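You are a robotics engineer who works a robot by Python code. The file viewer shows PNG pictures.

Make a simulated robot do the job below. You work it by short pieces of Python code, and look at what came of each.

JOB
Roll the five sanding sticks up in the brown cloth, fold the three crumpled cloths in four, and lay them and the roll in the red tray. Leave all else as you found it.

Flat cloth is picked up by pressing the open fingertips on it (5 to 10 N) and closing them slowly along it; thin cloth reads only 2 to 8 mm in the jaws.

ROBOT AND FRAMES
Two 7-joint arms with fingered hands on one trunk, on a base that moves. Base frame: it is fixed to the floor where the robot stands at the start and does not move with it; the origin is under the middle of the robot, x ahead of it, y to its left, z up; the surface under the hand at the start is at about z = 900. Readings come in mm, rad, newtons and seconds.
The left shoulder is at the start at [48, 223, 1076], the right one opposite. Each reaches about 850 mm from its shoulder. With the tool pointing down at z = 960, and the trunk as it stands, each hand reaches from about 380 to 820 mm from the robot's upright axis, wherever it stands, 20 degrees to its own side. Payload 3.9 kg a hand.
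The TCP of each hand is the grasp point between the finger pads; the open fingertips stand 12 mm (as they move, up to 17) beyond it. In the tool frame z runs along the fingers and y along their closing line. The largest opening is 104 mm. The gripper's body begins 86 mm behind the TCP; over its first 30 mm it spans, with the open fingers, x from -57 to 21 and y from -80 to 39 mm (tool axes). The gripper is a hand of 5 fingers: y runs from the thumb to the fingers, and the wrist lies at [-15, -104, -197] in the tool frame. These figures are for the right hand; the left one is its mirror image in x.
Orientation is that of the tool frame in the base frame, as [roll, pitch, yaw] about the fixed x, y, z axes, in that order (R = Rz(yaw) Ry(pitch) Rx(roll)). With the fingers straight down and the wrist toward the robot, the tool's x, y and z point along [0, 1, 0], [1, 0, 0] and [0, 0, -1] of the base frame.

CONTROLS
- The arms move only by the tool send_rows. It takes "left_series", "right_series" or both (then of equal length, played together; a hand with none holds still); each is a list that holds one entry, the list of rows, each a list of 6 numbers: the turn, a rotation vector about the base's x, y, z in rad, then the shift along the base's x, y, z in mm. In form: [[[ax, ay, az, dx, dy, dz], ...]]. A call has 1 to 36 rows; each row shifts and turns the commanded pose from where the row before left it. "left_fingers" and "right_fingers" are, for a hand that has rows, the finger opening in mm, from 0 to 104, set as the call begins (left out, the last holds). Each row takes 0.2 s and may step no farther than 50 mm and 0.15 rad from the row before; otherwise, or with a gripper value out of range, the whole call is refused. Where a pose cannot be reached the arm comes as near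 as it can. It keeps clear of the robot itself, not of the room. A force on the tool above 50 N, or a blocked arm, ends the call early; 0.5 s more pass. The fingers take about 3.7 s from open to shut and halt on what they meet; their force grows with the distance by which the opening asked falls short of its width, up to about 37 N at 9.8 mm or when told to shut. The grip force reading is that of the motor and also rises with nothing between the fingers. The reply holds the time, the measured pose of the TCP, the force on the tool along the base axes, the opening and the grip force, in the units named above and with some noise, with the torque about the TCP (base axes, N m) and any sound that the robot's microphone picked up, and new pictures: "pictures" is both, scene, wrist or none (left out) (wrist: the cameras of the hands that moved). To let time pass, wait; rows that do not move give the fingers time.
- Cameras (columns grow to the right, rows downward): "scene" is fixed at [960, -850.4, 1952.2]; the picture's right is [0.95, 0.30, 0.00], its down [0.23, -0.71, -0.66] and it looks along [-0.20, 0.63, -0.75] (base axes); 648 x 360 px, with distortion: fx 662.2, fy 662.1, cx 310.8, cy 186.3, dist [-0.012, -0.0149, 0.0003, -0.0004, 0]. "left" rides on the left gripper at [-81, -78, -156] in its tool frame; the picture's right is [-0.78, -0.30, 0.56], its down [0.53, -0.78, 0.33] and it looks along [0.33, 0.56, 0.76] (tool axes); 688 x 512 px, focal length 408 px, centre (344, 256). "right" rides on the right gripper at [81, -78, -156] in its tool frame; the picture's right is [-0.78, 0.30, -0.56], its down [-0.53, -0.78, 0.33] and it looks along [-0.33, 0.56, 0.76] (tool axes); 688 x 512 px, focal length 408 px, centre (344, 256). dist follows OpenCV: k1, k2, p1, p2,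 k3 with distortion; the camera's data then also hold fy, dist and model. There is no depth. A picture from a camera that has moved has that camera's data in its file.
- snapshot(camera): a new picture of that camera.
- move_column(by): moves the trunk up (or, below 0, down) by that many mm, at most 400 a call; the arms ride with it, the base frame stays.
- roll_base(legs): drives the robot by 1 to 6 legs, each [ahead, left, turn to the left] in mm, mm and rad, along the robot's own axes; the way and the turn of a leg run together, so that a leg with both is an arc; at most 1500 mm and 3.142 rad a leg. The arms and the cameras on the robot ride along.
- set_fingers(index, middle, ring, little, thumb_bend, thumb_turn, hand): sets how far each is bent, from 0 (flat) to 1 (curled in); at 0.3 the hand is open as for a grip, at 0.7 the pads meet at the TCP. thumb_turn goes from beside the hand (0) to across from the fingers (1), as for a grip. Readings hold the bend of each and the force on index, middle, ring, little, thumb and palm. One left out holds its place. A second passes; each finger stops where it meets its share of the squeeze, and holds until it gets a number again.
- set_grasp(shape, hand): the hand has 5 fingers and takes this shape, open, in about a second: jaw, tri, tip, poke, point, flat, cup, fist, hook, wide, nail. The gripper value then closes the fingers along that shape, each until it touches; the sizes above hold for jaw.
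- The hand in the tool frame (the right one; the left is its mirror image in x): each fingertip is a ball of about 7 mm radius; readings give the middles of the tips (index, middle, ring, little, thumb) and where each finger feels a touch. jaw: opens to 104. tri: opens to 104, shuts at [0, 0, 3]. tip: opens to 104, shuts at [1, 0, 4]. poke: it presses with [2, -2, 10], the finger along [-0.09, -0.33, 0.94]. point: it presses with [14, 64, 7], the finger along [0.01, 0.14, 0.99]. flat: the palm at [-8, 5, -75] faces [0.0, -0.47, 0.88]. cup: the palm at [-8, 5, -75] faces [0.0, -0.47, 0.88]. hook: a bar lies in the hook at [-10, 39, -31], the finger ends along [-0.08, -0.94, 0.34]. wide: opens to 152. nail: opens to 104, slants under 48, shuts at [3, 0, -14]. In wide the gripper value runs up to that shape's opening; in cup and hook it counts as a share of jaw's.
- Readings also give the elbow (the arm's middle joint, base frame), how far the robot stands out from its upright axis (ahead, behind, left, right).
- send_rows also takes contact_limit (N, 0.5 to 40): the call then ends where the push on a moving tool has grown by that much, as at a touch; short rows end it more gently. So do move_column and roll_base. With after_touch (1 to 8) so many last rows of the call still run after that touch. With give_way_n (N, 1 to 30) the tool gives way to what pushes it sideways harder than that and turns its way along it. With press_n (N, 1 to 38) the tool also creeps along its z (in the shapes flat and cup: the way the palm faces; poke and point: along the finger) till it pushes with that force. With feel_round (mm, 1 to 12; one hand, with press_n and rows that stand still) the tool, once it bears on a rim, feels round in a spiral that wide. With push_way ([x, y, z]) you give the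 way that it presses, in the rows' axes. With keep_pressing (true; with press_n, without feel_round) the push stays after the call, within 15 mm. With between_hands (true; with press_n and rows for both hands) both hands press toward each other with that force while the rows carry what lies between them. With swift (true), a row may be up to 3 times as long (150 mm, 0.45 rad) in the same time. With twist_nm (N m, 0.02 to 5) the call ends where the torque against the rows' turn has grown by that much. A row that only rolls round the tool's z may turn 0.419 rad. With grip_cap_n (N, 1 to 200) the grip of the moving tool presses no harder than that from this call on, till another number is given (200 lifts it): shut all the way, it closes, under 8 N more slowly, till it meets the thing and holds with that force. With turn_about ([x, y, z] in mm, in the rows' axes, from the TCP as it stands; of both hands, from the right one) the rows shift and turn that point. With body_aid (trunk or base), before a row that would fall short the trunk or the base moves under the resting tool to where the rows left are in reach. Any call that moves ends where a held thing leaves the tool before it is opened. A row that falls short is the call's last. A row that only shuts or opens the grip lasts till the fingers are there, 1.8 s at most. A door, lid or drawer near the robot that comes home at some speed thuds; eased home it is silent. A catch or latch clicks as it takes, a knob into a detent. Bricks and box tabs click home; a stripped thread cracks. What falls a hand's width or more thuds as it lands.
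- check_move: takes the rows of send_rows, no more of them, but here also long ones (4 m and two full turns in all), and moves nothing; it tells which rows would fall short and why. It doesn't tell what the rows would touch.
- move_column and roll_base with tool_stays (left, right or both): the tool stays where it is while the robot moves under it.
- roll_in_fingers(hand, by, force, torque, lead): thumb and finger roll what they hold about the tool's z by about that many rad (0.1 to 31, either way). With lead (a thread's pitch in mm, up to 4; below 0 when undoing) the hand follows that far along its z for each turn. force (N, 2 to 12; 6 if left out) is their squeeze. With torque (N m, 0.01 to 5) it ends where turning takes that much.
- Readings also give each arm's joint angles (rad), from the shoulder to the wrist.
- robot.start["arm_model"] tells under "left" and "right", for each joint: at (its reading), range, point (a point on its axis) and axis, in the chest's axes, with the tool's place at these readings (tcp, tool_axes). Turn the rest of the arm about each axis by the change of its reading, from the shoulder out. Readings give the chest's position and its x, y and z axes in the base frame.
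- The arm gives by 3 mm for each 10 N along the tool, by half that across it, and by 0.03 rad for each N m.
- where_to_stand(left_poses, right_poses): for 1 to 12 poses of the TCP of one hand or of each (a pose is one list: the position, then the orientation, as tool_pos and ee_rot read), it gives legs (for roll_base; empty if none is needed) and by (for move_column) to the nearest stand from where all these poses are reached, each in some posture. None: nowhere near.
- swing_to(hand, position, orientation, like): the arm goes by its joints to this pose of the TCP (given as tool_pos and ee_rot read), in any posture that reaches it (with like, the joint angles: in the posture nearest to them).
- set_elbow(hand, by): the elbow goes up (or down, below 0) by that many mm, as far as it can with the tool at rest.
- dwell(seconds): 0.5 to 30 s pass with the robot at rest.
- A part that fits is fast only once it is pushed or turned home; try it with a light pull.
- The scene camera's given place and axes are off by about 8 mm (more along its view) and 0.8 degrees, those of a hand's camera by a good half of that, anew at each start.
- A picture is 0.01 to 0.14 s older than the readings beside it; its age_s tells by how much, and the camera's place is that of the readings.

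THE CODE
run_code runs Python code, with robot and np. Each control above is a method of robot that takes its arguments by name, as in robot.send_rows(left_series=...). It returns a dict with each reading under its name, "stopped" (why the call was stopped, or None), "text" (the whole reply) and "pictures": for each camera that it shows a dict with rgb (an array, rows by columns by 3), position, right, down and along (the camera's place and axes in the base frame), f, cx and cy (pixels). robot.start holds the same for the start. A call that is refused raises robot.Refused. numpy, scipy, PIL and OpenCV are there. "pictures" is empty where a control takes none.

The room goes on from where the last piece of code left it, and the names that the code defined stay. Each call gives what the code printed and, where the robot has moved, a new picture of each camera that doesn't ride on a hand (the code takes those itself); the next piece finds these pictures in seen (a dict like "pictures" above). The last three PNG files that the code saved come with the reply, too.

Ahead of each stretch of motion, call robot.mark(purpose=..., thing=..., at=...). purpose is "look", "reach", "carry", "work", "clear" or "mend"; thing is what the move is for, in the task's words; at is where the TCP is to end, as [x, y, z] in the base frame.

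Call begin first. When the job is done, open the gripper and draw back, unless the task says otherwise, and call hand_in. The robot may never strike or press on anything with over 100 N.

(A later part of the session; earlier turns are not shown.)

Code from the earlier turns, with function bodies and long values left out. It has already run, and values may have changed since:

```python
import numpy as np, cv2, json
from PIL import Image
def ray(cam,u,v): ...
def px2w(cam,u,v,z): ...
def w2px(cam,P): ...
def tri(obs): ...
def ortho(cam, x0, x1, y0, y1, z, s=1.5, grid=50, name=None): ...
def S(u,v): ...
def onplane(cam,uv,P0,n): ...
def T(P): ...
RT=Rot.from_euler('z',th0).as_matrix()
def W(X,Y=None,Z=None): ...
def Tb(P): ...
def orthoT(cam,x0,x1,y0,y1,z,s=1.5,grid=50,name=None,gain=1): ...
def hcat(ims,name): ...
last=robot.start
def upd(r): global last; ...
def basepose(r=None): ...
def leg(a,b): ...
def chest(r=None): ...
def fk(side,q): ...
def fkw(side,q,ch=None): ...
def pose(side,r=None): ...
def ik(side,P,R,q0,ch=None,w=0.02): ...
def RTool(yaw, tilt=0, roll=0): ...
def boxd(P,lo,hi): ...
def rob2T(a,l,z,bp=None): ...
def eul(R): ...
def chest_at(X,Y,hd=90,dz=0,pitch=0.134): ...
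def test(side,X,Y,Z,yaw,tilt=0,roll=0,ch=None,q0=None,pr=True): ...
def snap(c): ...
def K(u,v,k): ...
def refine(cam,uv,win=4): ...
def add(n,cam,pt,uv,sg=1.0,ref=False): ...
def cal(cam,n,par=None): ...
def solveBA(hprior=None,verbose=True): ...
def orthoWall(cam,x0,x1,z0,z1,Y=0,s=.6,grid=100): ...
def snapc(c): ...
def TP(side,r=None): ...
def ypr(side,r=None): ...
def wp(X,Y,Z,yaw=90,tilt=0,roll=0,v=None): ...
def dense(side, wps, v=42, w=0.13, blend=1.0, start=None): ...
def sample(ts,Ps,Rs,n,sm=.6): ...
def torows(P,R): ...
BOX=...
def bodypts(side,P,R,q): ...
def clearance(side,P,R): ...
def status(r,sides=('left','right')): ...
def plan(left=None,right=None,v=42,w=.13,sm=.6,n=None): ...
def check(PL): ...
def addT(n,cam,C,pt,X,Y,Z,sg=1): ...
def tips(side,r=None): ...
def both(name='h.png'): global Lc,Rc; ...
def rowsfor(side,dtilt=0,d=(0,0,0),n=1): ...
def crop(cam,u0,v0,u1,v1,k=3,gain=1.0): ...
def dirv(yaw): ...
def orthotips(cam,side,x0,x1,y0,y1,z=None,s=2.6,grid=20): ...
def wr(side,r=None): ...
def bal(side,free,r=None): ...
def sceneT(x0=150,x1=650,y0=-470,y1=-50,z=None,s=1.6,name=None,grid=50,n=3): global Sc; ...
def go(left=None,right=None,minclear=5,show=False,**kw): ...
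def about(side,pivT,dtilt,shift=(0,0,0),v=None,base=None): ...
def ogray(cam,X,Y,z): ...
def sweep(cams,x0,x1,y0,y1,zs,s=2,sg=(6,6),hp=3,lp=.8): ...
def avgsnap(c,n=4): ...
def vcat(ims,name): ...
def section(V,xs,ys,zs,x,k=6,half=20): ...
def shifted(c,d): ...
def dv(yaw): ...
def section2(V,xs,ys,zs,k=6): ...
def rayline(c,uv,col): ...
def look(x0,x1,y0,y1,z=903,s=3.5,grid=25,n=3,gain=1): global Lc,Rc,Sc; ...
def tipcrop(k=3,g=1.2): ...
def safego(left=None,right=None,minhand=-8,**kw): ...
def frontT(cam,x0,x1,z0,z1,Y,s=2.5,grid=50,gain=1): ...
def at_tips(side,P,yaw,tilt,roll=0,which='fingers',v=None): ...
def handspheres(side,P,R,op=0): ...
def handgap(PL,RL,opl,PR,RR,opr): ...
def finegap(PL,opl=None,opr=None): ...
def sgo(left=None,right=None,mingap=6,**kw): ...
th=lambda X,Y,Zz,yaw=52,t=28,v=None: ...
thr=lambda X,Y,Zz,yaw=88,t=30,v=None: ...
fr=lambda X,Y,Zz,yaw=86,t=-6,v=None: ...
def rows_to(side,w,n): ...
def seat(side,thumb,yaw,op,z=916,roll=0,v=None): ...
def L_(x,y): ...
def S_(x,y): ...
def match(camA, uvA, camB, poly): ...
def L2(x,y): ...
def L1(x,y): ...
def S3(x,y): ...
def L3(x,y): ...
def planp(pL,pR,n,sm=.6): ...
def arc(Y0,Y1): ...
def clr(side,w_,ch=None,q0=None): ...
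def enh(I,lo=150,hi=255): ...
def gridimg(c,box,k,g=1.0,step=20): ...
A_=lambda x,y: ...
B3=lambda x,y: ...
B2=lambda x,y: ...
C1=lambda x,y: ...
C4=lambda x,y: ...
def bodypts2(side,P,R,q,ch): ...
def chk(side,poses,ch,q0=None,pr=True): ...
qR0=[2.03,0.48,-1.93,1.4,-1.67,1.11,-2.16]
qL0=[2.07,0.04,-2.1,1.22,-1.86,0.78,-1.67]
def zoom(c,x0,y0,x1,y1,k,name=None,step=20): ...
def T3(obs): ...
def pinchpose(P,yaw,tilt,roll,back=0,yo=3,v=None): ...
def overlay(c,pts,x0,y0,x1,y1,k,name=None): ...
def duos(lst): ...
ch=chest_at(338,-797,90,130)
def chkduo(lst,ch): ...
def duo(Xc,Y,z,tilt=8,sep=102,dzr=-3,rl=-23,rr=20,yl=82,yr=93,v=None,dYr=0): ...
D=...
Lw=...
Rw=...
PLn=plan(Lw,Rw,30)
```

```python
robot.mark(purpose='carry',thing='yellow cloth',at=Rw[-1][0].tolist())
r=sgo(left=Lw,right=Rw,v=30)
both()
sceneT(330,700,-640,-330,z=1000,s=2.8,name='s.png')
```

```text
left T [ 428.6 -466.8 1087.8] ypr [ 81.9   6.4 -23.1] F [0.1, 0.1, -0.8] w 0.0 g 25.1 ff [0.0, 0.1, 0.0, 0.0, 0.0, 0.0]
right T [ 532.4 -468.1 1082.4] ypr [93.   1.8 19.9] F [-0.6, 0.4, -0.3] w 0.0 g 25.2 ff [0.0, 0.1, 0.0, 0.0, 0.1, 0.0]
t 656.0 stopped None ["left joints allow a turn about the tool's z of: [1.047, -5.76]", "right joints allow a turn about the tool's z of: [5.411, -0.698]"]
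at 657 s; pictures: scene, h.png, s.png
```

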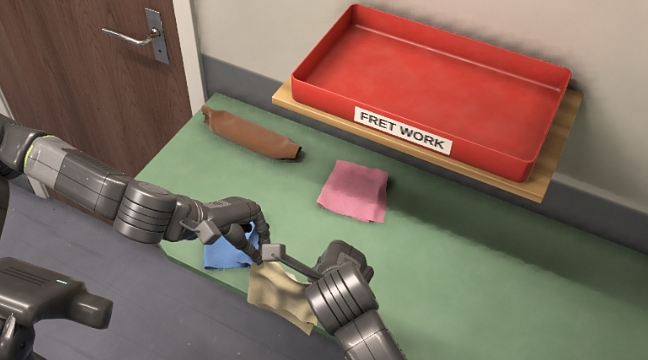

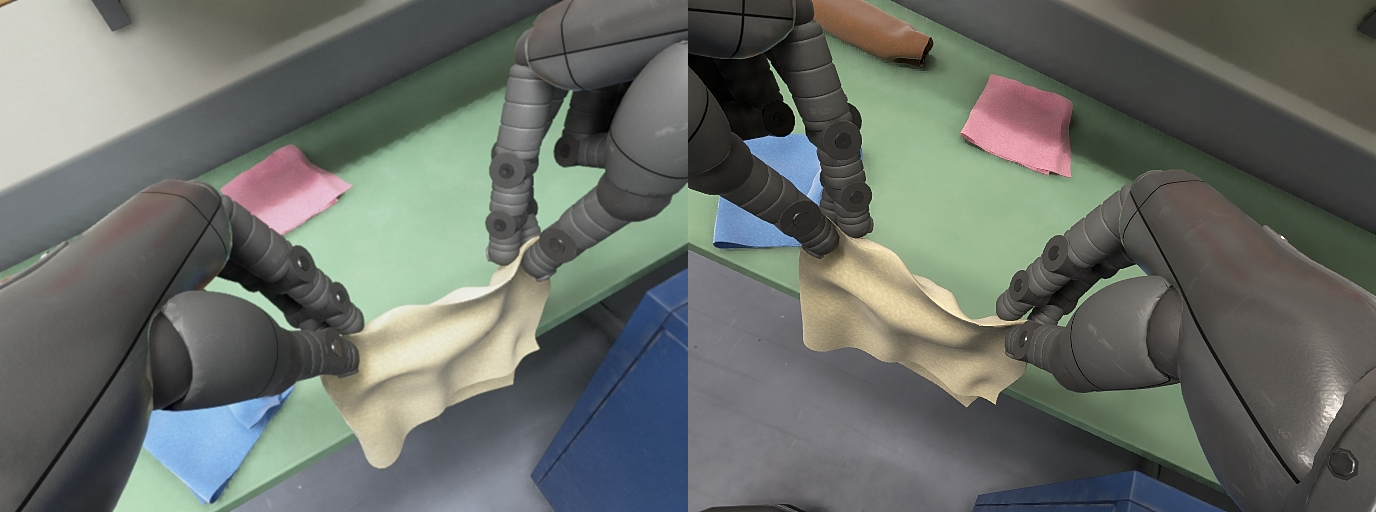

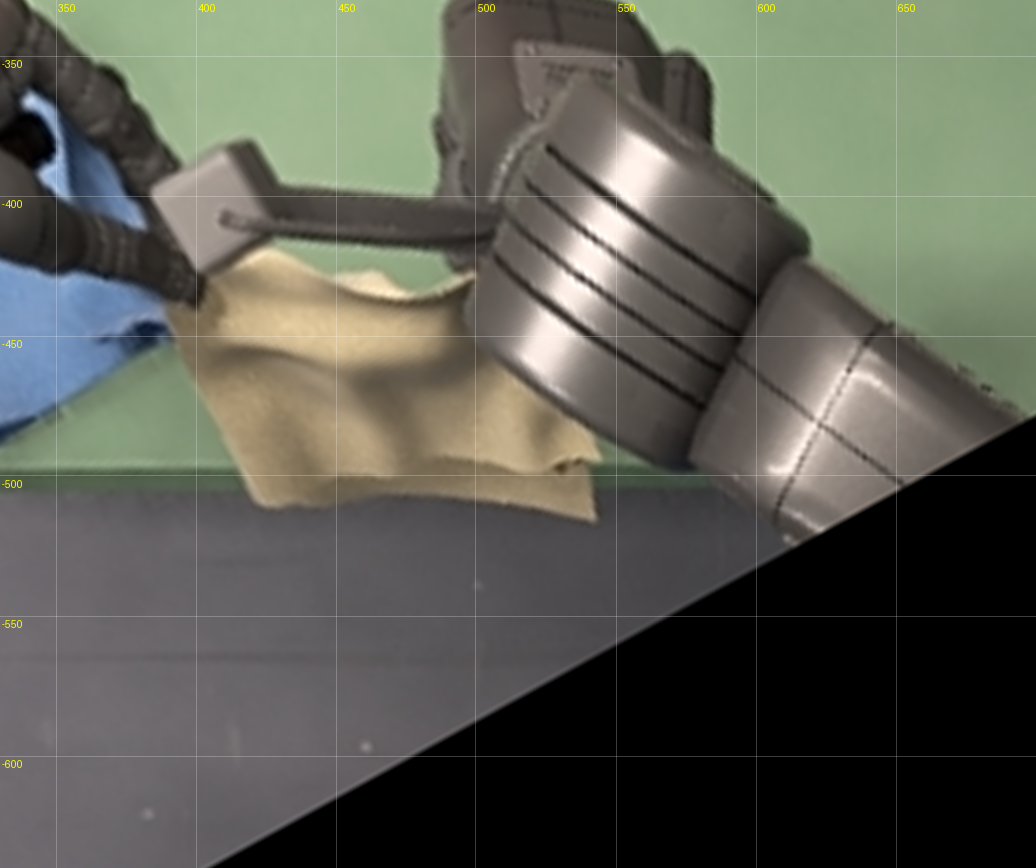

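```python
Lc=cal(avgsnap('left',6),'left'); Rc=cal(avgsnap('right',6),'right')
zoom(Lc,310,240,570,480,4,'a.png'); zoom(Rc,100,220,360,430,4,'b.png')
print('top open',T3([(Lc,540,349),(Rc,309,404)]),'third',T3([(Lc,513,385),(Rc,279,407)]),'top closed',T3([(Lc,378,466),(Rc,122,349)]))
print(Tb(tips('left'))[[0,1,4]].round(),Tb(tips('right'))[[0,1,4]].round())
```

```text
top open (array([ 544.7, -486.7,  984.4]), array([2.2, 2.2])) third (array([ 529.3, -486.4,  940.1]), array([2.2, 2.2])) top closed (array([ 421.3, -500.6,  979.9]), array([4.6, 4.6]))
[[ 440. -462. 1088.]
 [ 425. -459. 1079.]
 [ 429. -473. 1082.]] [[ 520. -465. 1082.]
 [ 538. -463. 1075.]
 [ 533. -476. 1078.]]
at 657 s; pictures: a.png, b.png
```

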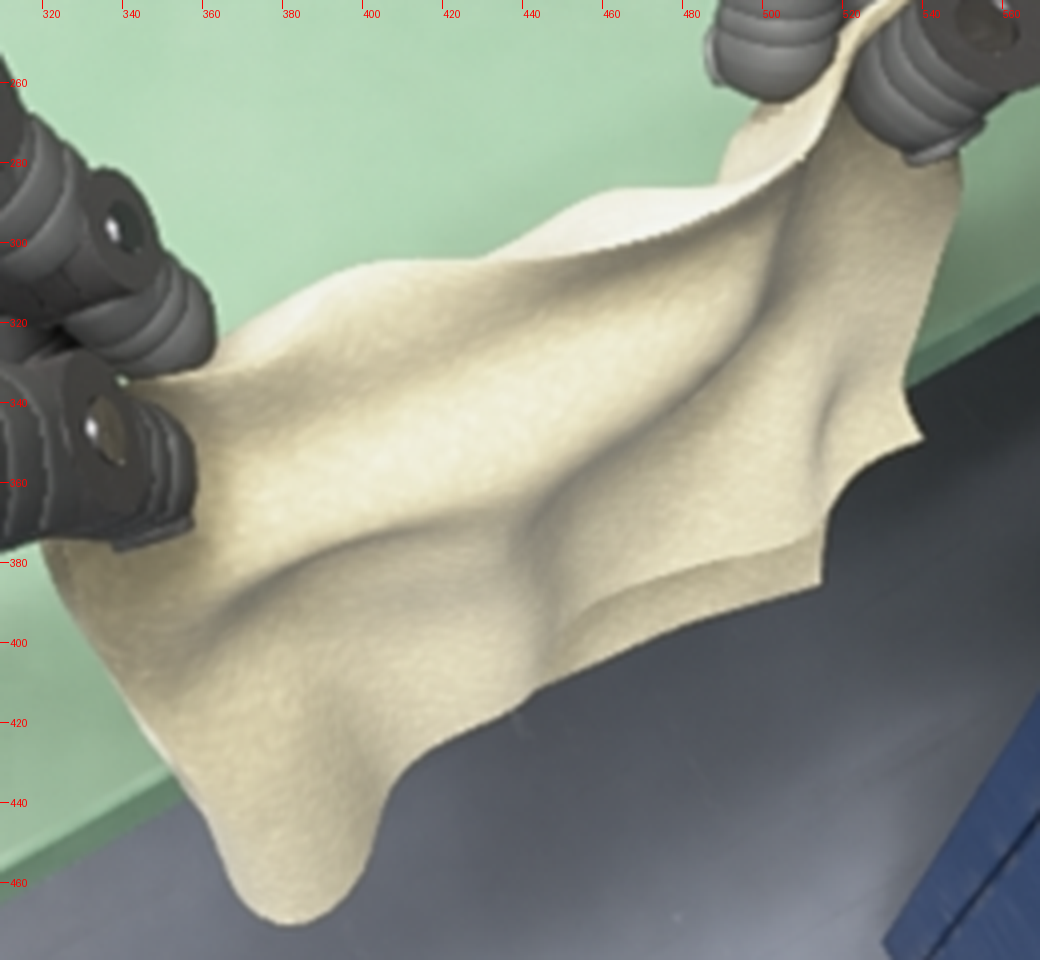

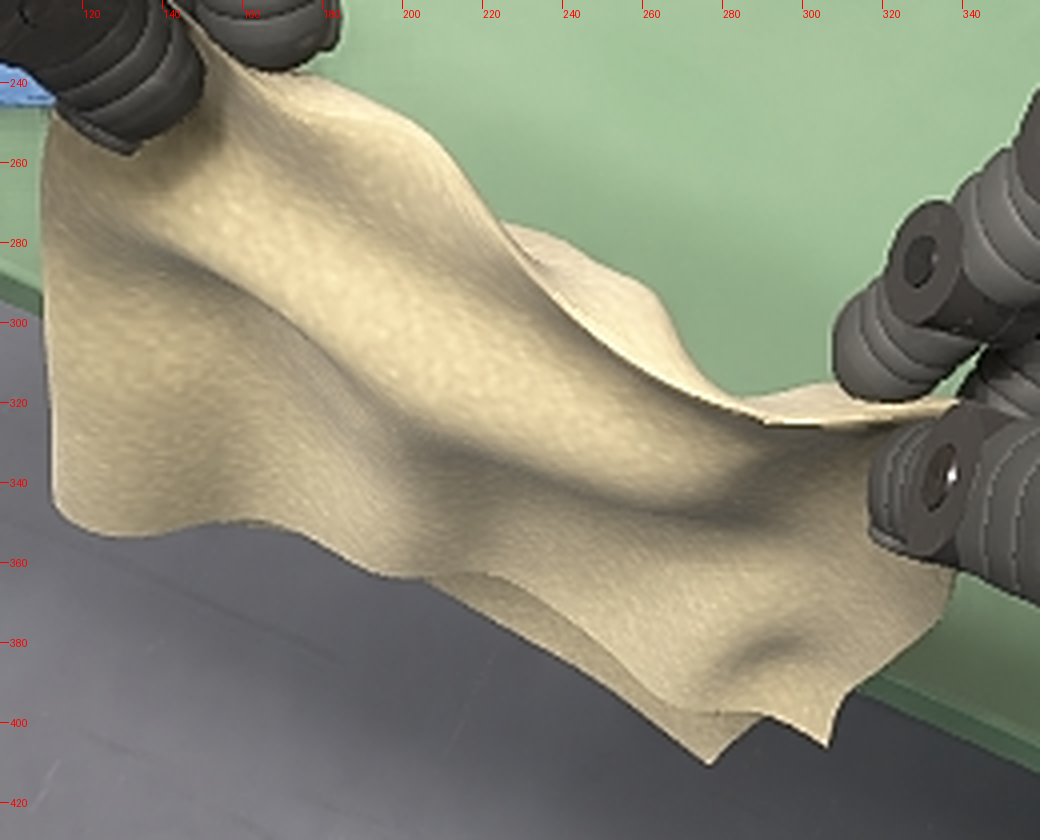

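```python
print(Tb(np.array(last['right_elbow'])).round(),Tb(np.array(last['left_elbow'])).round())
lg=leg(basepose(),[338,-797,np.radians(90)]); print(lg)
robot.mark(purpose='carry',thing='yellow cloth',at=W(514,-373,1215).tolist())
r=upd(robot.roll_base(legs=[lg])); status(r); print(basepose())
if not r['stopped']:
    r=upd(robot.move_column(by=130)); status(r); print(Tb(np.array(last['right_elbow'])).round(), [l for l in r['text'].split('\n') if l.startswith(('trunk','chest'))])
both()
```

```text
[ 857. -745. 1185.] [  17. -571. 1229.]
[95.4914852540435, 0.6841193581267572, 0.005300767579508925]
left T [ 425.1 -369.2 1087.9] ypr [ 82.2   6.3 -23.1] F [-0.1, 0.3, -1.8] w 0.0 g 25.0 ff [0.0, 0.0, 0.0, 0.1, 0.0, 0.0]
right T [ 529.3 -369.9 1082.3] ypr [93.4  1.7 19.9] F [-0.7, -0.1, -0.6] w 0.0 g 25.5 ff [0.0, 0.0, 0.0, 0.0, 0.0, 0.1]
t 658.7 stopped None []
[ 338.55398314 -794.94191643    1.57149556]
left T [ 425.5 -368.4 1217. ] ypr [ 82.1   6.3 -23.1] F [-0.1, 0.1, -0.9] w 0.0 g 25.4 ff [0.0, 0.0, 0.0, 0.0, 0.0, 0.0]
right T [ 529.5 -369.  1211.3] ypr [93.4  1.7 19.9] F [-0.5, 0.5, -0.5] w 0.0 g 25.6 ff [0.1, 0.0, 0.0, 0.1, 0.0, 0.0]
t 661.3 stopped None []
[ 842. -613. 1245.] ['trunk travel left (down, up): [-332.0, 60.0]', 'chest position: [553.6, -620.8, 1218.3]', 'chest axes: [[0.1841, 0.9828, -0.0153], [-0.9829, 0.1841, 0.0014], [0.0042, 0.0148, 0.9999]]']
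at 662 s; pictures: scene, h.png
```

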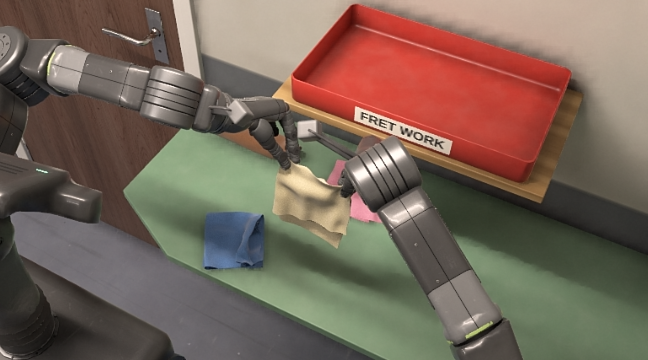

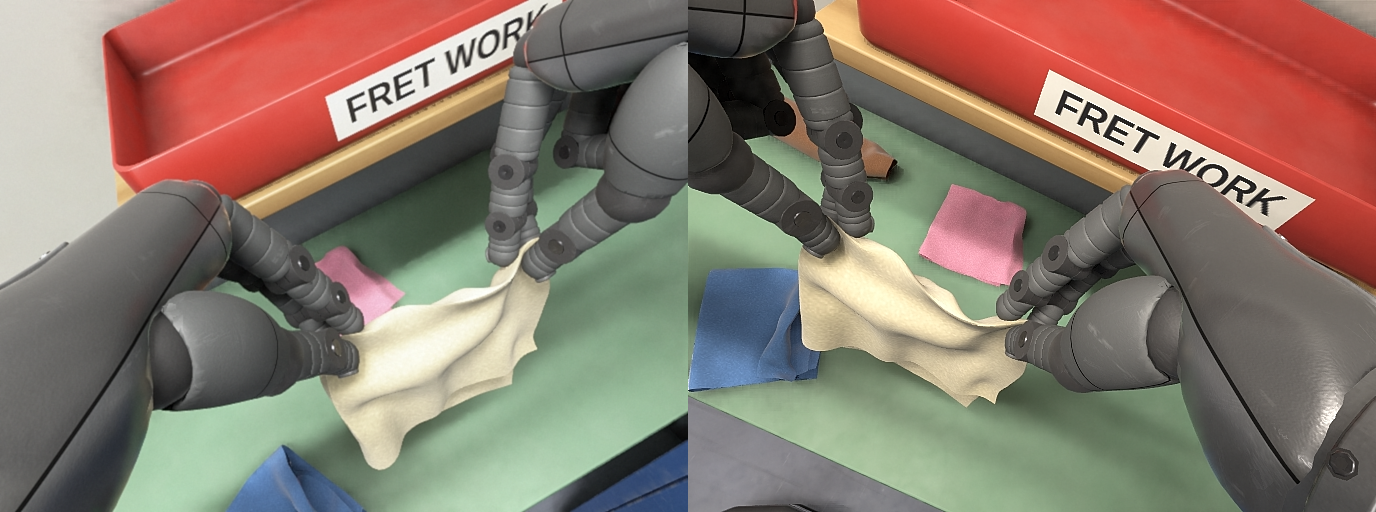

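```python
def duo(Xc,Y,z,tilt=4,sep=105,dzr=-3,rl=-17,rr=25,yl=82,yr=93,v=None,dYr=0):
    return pinchpose((Xc-sep/2,Y,z),yl,tilt+4,rl,v=v),pinchpose((Xc+sep/2,Y+dYr,z+dzr),yr,tilt,rr,v=v)
def chkduo(lst,ch=None):
    q={s:np.array(last[s+'_joint angles']) for s in ('left','right')}
    for x in lst:
        out=[]; dd=duo(*x) if isinstance(x,tuple) else duo(**x)
        for s,w_ in zip(('left','right'),dd):
            q[s],e,er=ik(s,w_[0],w_[1],q[s],ch); b=bodypts2(s,w_[0],w_[1],q[s],ch)
            d=min((round(float(boxd(c,lo,hi)-r_)),k,n) for k,(c,r_) in b.items() for n,(lo,hi) in BOX.items())
            C,rad=handspheres(s,w_[0],w_[1],0)
            d2=min((round(float(boxd(Tb(c),lo,hi)-r_)),i,n) for i,(c,r_) in enumerate(zip(C,rad)) for n,(lo,hi) in BOX.items() if not (i in (0,4) and n=='shelf'))
            out.append((round(e+er*200),d,d2))
        print(x,out,handgap(dd[0][0],dd[0][1],0,dd[1][0],dd[1][1],0)[0])
chkduo([(470,-365,1340),(466,-320,1412),(466,-205,1415),(466,-215,1328),(466,-228,1312),(466,-205,1290),(466,-175,1262),(466,-152,1240),(466,-152,1232),(466,-95,1232),(466,-75,1240,10)])
```

```text
(470, -365, 1340) [(0, (136, 'knuck', 'trayF'), (106, 4, 'trayF')), (0, (91, 'elbow', 'wallbox'), (103, 5, 'trayF'))] 46.8
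(466, -320, 1412) [(0, (189, 'knuck', 'trayF'), (136, 4, 'trayF')), (0, (140, 'elbow', 'wallbox'), (133, 4, 'trayF'))] 46.8
(466, -205, 1415) [(0, (155, 'knuck', 'wall'), (136, 4, 'trayL')), (0, (152, 'knuck', 'wall'), (134, 4, 'trayF'))] 46.8
(466, -215, 1328) [(0, (102, 'knuck', 'trayL'), (54, 4, 'trayF')), (0, (94, 'body', 'trayF'), (51, 4, 'trayF'))] 46.8
(466, -228, 1312) [(0, (86, 'knuck', 'trayL'), (33, 4, 'trayF')), (0, (78, 'body', 'trayF'), (30, 4, 'trayF'))] 46.8
(466, -205, 1290) [(0, (64, 'knuck', 'trayL'), (34, 4, 'trayL')), (0, (58, 'body', 'trayF'), (33, 1, 'trayF'))] 46.8
(466, -175, 1262) [(0, (37, 'body', 'trayL'), (23, 8, 'trayL')), (0, (43, 'body', 'trayF'), (34, 2, 'trayF'))] 46.8
(466, -152, 1240) [(0, (15, 'body', 'trayL'), (1, 8, 'trayL')), (0, (42, 'body', 'trayF'), (19, 5, 'shelf'))] 46.8
(466, -152, 1232) [(0, (7, 'body', 'trayL'), (-7, 8, 'trayL')), (0, (37, 'body', 'trayF'), (11, 5, 'shelf'))] 46.8
(466, -95, 1232) [(3, (7, 'body', 'trayL'), (-7, 8, 'trayL')), (0, (28, 'knuck', 'trayB'), (11, 5, 'shelf'))] 46.8
(466, -75, 1240, 10) [(3, (11, 'body', 'trayL'), (2, 8, 'trayL')), (0, (22, 'knuck', 'trayB'), (10, 6, 'trayB'))] 49.9
at 662 s; pictures: none, as the robot has not moved
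```

```python
print(Tb(np.array(last['chest position'])))
def duo(Xc,Y,z,tilt=4,sep=105,dzr=-3,rl=-25,rr=17,yl=80,yr=92,v=None,dYr=0):
    return pinchpose((Xc-sep/2,Y,z),yl,tilt+4,rl,v=v),pinchpose((Xc+sep/2,Y+dYr,z+dzr),yr,tilt,rr,v=v)
L_=[(500,-365,1340),(556,-320,1412),(556,-205,1415),(556,-215,1328),(556,-228,1312),(556,-205,1290),(556,-175,1262),(556,-152,1240),(556,-152,1232),(556,-120,1232,10),(556,-95,1232,18)]
chkduo(L_)
c0=np.array(last['chest position']); C0=np.array(last['chest axes']).T
for dx,dy,dz in ((0,0,55),(35,0,0),(35,0,30),(35,15,0)):
    print(dx,dy,dz); chkduo(L_[2:3]+L_[-4:],(c0+RT@np.array([dx,dy,dz]),C0))
```

```text
[ 340.79699794 -820.57566147 1218.3       ]
(500, -365, 1340) [(0, (130, 'knuck', 'trayF'), (106, 4, 'trayF')), (0, (91, 'elbow', 'wallbox'), (104, 4, 'trayF'))] 47.7
(556, -320, 1412) [(0, (183, 'knuck', 'trayF'), (136, 4, 'trayF')), (0, (118, 'elbow', 'wallbox'), (133, 4, 'trayF'))] 47.7
(556, -205, 1415) [(15, (151, 'knuck', 'wall'), (137, 4, 'trayF')), (0, (153, 'knuck', 'wall'), (134, 4, 'trayF'))] 47.7
(556, -215, 1328) [(0, (96, 'body', 'trayF'), (54, 4, 'trayF')), (0, (102, 'body', 'trayF'), (51, 4, 'trayF'))] 47.7
(556, -228, 1312) [(0, (79, 'body', 'trayF'), (33, 4, 'trayF')), (0, (86, 'body', 'trayF'), (30, 4, 'trayF'))] 47.7
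(556, -205, 1290) [(0, (60, 'body', 'trayF'), (34, 1, 'trayF')), (0, (65, 'body', 'trayF'), (34, 1, 'trayF'))] 47.7
(556, -175, 1262) [(0, (45, 'body', 'trayF'), (35, 2, 'trayF')), (0, (49, 'body', 'trayF'), (35, 2, 'trayF'))] 47.7
(556, -152, 1240) [(0, (36, 'body', 'trayL'), (23, 5, 'shelf')), (0, (46, 'body', 'trayF'), (20, 5, 'shelf'))] 47.7
(556, -152, 1232) [(0, (31, 'body', 'trayL'), (15, 5, 'shelf')), (0, (40, 'body', 'trayF'), (12, 5, 'shelf'))] 47.7
(556, -120, 1232, 10) [(0, (28, 'body', 'trayL'), (17, 5, 'shelf')), (0, (55, 'body', 'shelf'), (14, 5, 'shelf'))] 51.2
(556, -95, 1232, 18) [(0, (22, 'body', 'trayL'), (15, 1, 'shelf')), (0, (44, 'fore25', 'trayF'), (15, 1, 'shelf'))] 55.5
0 0 55
(556, -205, 1415) [(0, (151, 'knuck', 'wall'), (137, 4, 'trayF')), (0, (153, 'knuck', 'wall'), (134, 4, 'trayF'))] 47.7
(556, -152, 1240) [(0, (36, 'body', 'trayL'), (23, 5, 'shelf')), (0, (46, 'body', 'trayF'), (20, 5, 'shelf'))] 47.7
(556, -152, 1232) [(0, (31, 'body', 'trayL'), (15, 5, 'shelf')), (0, (40, 'body', 'trayF'), (12, 5, 'shelf'))] 47.7
(556, -120, 1232, 10) [(0, (28, 'body', 'trayL'), (17, 5, 'shelf')), (0, (55, 'body', 'shelf'), (14, 5, 'shelf'))] 51.2
(556, -95, 1232, 18) [(0, (22, 'body', 'trayL'), (15, 1, 'shelf')), (0, (49, 'body', 'shelf'), (15, 1, 'shelf'))] 55.5
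35 0 0
(556, -205, 1415) [(2, (151, 'knuck', 'wall'), (137, 4, 'trayF')), (0, (153, 'knuck', 'wall'), (134, 4, 'trayF'))] 47.7
(556, -152, 1240) [(0, (36, 'body', 'trayL'), (23, 5, 'shelf')), (0, (46, 'body', 'trayF'), (20, 5, 'shelf'))] 47.7
(556, -152, 1232) [(0, (31, 'body', 'trayL'), (15, 5, 'shelf')), (0, (40, 'body', 'trayF'), (12, 5, 'shelf'))] 47.7
(556, -120, 1232, 10) [(0, (28, 'body', 'trayL'), (17, 5, 'shelf')), (0, (55, 'body', 'shelf'), (14, 5, 'shelf'))] 51.2
(556, -95, 1232, 18) [(0, (22, 'body', 'trayL'), (15, 1, 'shelf')), (0, (43, 'fore25', 'trayF'), (15, 1, 'shelf'))] 55.5
35 0 30
(556, -205, 1415) [(0, (151, 'knuck', 'wall'), (137, 4, 'trayF')), (0, (153, 'knuck', 'wall'), (134, 4, 'trayF'))] 47.7
(556, -152, 1240) [(0, (36, 'body', 'trayL'), (23, 5, 'shelf')), (0, (46, 'body', 'trayF'), (20, 5, 'shelf'))] 47.7
(556, -152, 1232) [(0, (31, 'body', 'trayL'), (15, 5, 'shelf')), (0, (40, 'body', 'trayF'), (12, 5, 'shelf'))] 47.7
(556, -120, 1232, 10) [(0, (28, 'body', 'trayL'), (17, 5, 'shelf')), (0, (55, 'body', 'shelf'), (14, 5, 'shelf'))] 51.2
(556, -95, 1232, 18) [(0, (22, 'body', 'trayL'), (15, 1, 'shelf')), (0, (47, 'fore25', 'trayF'), (15, 1, 'shelf'))] 55.5
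35 15 0
(556, -205, 1415) [(0, (151, 'knuck', 'wall'), (137, 4, 'trayF')), (0, (153, 'knuck', 'wall'), (134, 4, 'trayF'))] 47.7
(556, -152, 1240) [(0, (36, 'body', 'trayL'), (23, 5, 'shelf')), (0, (46, 'body', 'trayF'), (20, 5, 'shelf'))] 47.7
(556, -152, 1232) [(0, (31, 'body', 'trayL'), (15, 5, 'shelf')), (0, (40, 'body', 'trayF'), (12, 5, 'shelf'))] 47.7
(556, -120, 1232, 10) [(0, (28, 'body', 'trayL'), (17, 5, 'shelf')), (0, (55, 'body', 'shelf'), (14, 5, 'shelf'))] 51.2
(556, -95, 1232, 18) [(0, (22, 'body', 'trayL'), (15, 1, 'shelf')), (0, (42, 'fore25', 'trayF'), (15, 1, 'shelf'))] 55.5
at 662 s; pictures: none, as the robot has not moved
```

```python
D=duos([(495,-368,1300,3),(540,-345,1385,8),(556,-275,1402,12),(556,-198,1390,13),(556,-205,1352,7),dict(Xc=556,Y=-213,z=1330,tilt=4,v=14)])
print(finegap(plan(D['left'],D['right'],34),0,0))
robot.mark(purpose='carry',thing='yellow cloth',at=D['right'][-1][0].tolist())
r=sgo(**D,v=34)
Lc=cal(avgsnap('left',4),'left'); Rc=cal(avgsnap('right',4),'right')
hcat([Image.fromarray(Lc['rgb']),Image.fromarray(Rc['rgb'])],'h.png')
zoom(Lc,290,220,590,500,4,'a.png'); zoom(Rc,80,200,380,460,4,'b.png')
```

```text
(46.1, (np.int64(14), np.int64(14)), 0)
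left T [ 503.3 -210.9 1333.7] ypr [ 80.2   7.9 -25.1] F [0.5, -0.2, -0.9] w 0.0 g 25.3 ff [0.1, 0.0, 0.0, 0.0, 0.0, 0.0]
right T [ 609.1 -211.2 1330.9] ypr [91.9  4.  17.1] F [-1.1, 0.2, -0.2] w 0.0 g 24.8 ff [0.0, 0.0, 0.1, 0.0, 0.0, 0.0]
t 665.2 stopped None ["left joints allow a turn about the tool's z of: [0.524, -0.349]", "right joints allow a turn about the tool's z of: [1.396, -0.175]"]
at 665 s; pictures: scene, h.png, a.png, b.png
```

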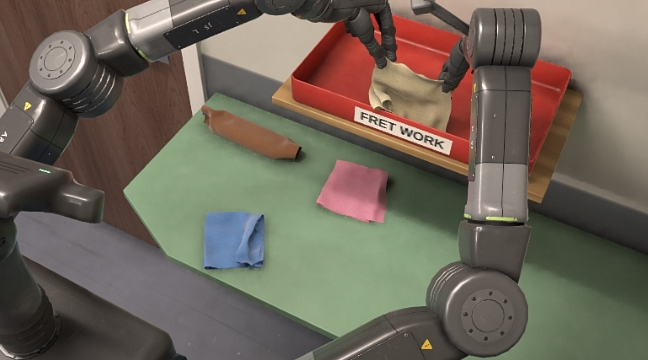

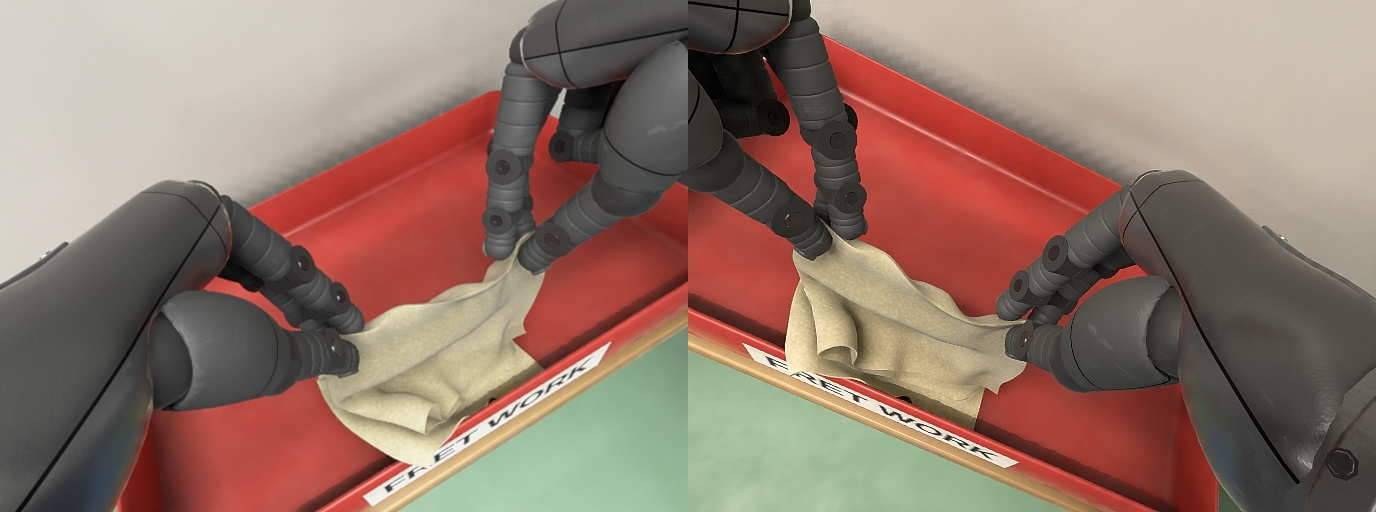

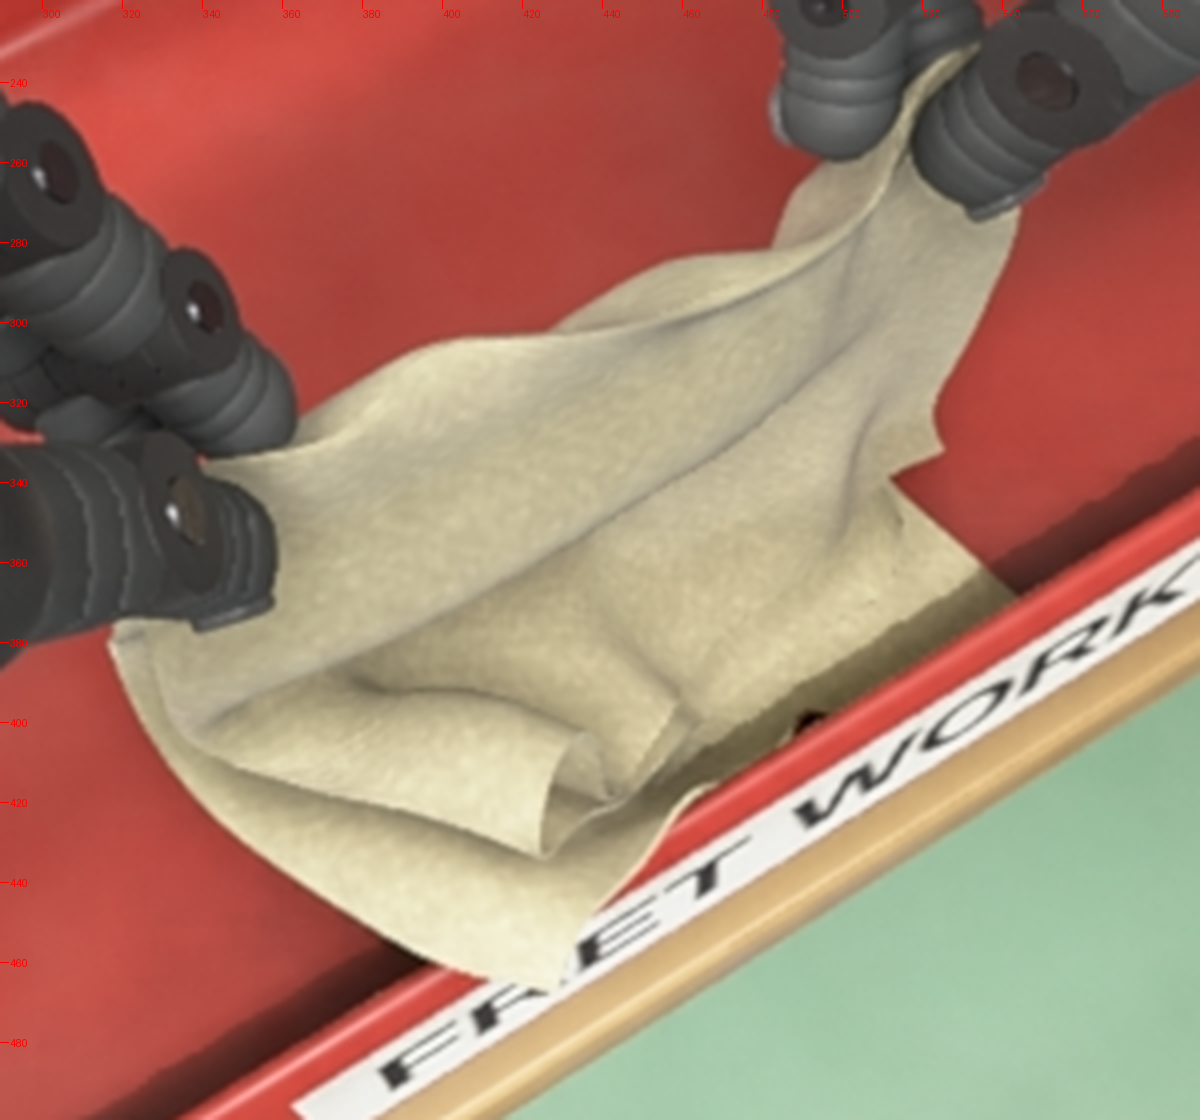

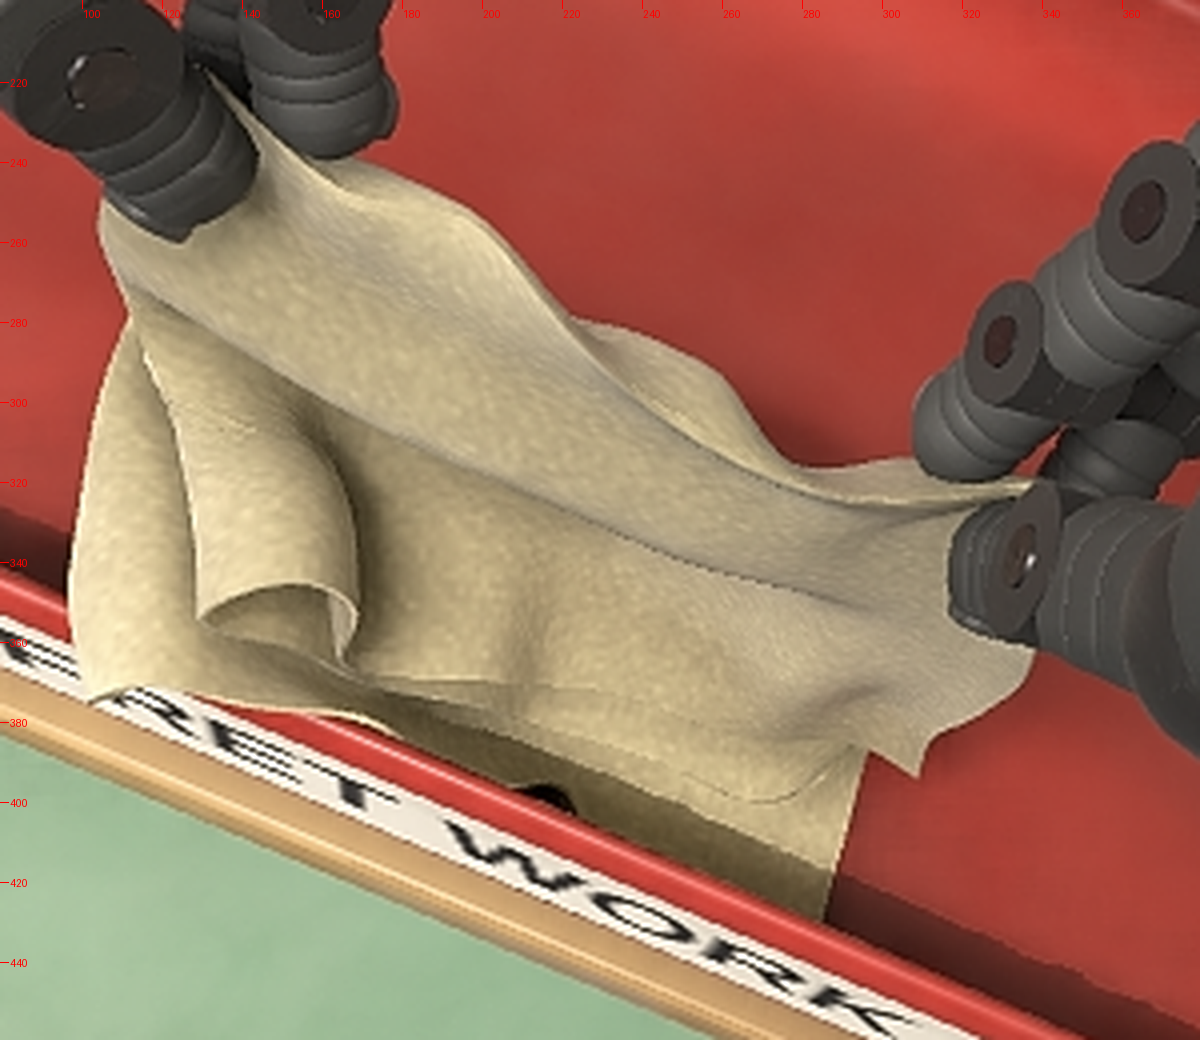

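```python
D=duos([dict(Xc=556,Y=-172,z=1336,tilt=10,v=16)])
r=sgo(**D,sm=.4)
def hz():
    global Lc,Rc
    Lc=cal(avgsnap('left',4),'left'); Rc=cal(avgsnap('right',4),'right')
    hcat([zoom(Lc,280,210,610,512,3),zoom(Rc,60,210,390,512,3)],'h.png')
hz()
```

```text
left T [ 502.7 -169.7 1339.7] ypr [ 80.1  14.  -24.9] F [0.7, -0.1, -1.0] w 0.0 g 25.0 ff [0.0, 0.1, 0.0, 0.0, 0.0, 0.0]
right T [ 609.1 -169.5 1336.4] ypr [91.9  9.8 16.8] F [-1.3, 0.5, -0.2] w 0.0 g 25.5 ff [0.0, 0.0, 0.0, 0.1, 0.0, 0.0]
t 666.6 stopped None ["left joints allow a turn about the tool's z of: [0.349, -0.349]", "right joints allow a turn about the tool's z of: [1.222, -0.175]"]
at 667 s; pictures: scene, h.png
```

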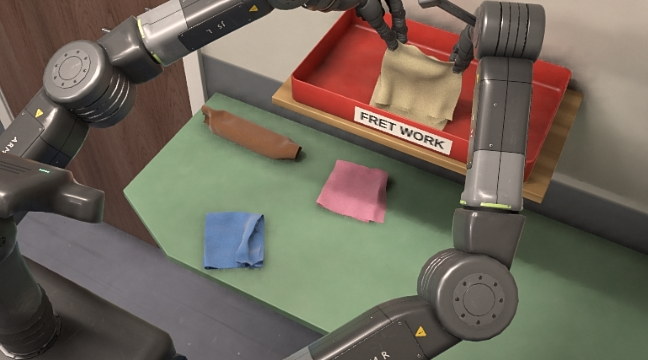

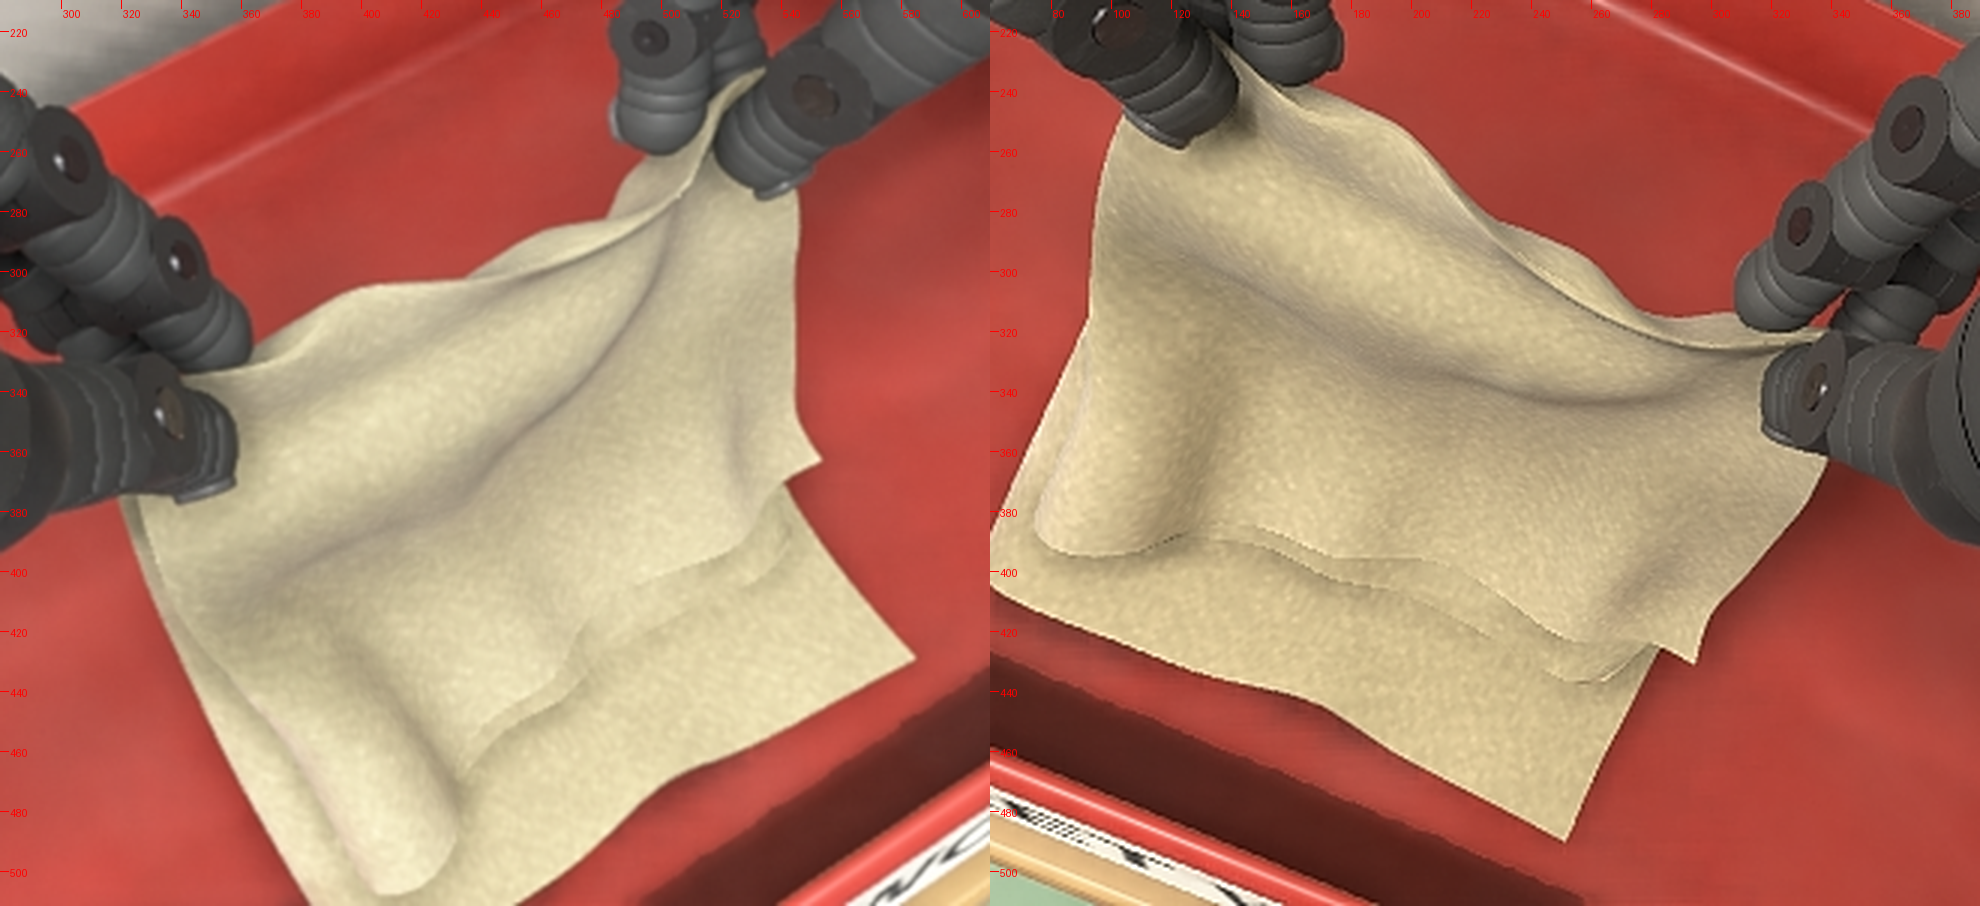

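```python
print('top open',T3([(Lc,553,363),(Rc,295,430)]),'\nthird',T3([(Lc,584,429),(Rc,251,490)]),'\ntop closed',T3([(Lc,405,506),(Rc,78,391)]))
for u,v in ((60,405),(120,430),(170,445),(251,490)): print(Tb(px2w(Rc,u,v,1222)).round())
sceneT(430,690,-290,-60,z=1222,s=3.5,name='s.png',grid=25,n=5)
```

```text
top open (array([ 623.2, -193.2, 1240.6]), array([2.9, 2.9])) 
third (array([ 612.8, -229.1, 1229.5]), array([3.5, 3.5])) 
top closed (array([ 504. , -219.9, 1245.2]), array([4.9, 4.9]))
[ 495. -230. 1222.]
[ 531. -229. 1222.]
[ 560. -226. 1222.]
[ 614. -231. 1222.]
at 667 s; pictures: s.png
```

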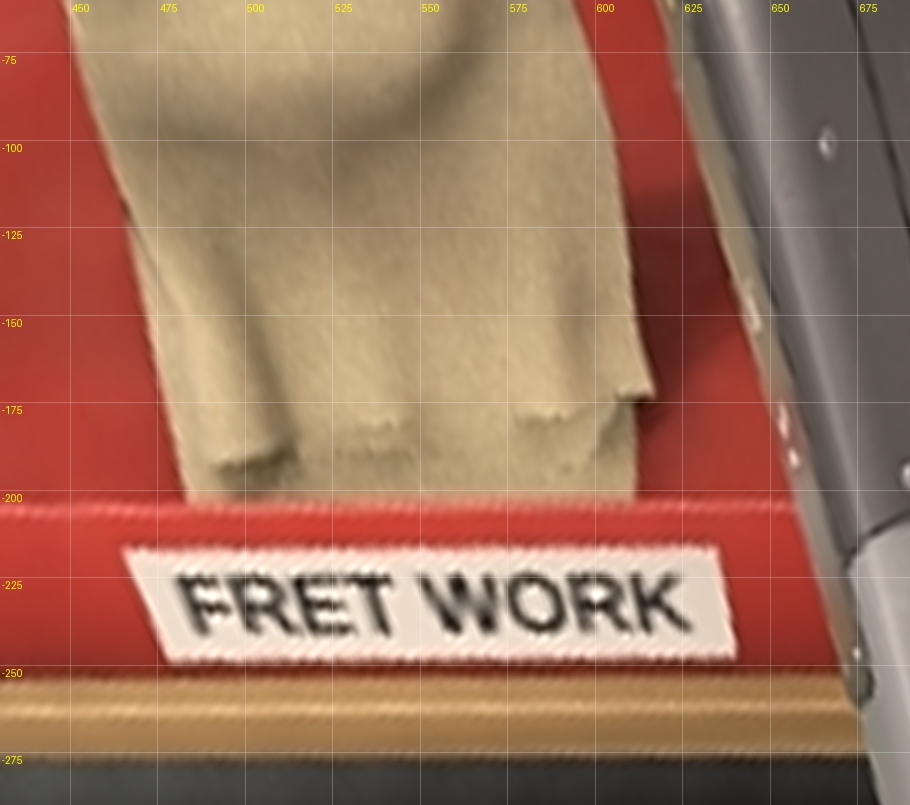

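```python
robot.mark(purpose='work',thing='yellow cloth',at=W(609,-215,1338).tolist())
D=duos([dict(Xc=556,Y=-192,z=1339,tilt=7,v=10,dYr=-3),dict(Xc=556,Y=-213,z=1338,tilt=4,v=10,dYr=-6)])
r=sgo(**D,sm=.4)
hz()
```

```text
left T [ 502.4 -209.4 1341.1] ypr [ 79.9   8.3 -25. ] F [1.0, -0.2, -1.0] w 0.0 g 24.8 ff [0.0, 0.0, 0.0, 0.0, 0.0, 0.1]
right T [ 609.2 -215.1 1337.3] ypr [92.1  4.2 16.9] F [-2.4, 0.9, 0.2] w 0.0 g 25.3 ff [0.0, 0.1, 0.1, 0.1, 0.0, 0.0]
t 668.3 stopped None ["left joints allow a turn about the tool's z of: [0.524, -0.349]", "right joints allow a turn about the tool's z of: [1.571, -0.175]"]
at 668 s; pictures: scene, h.png
```

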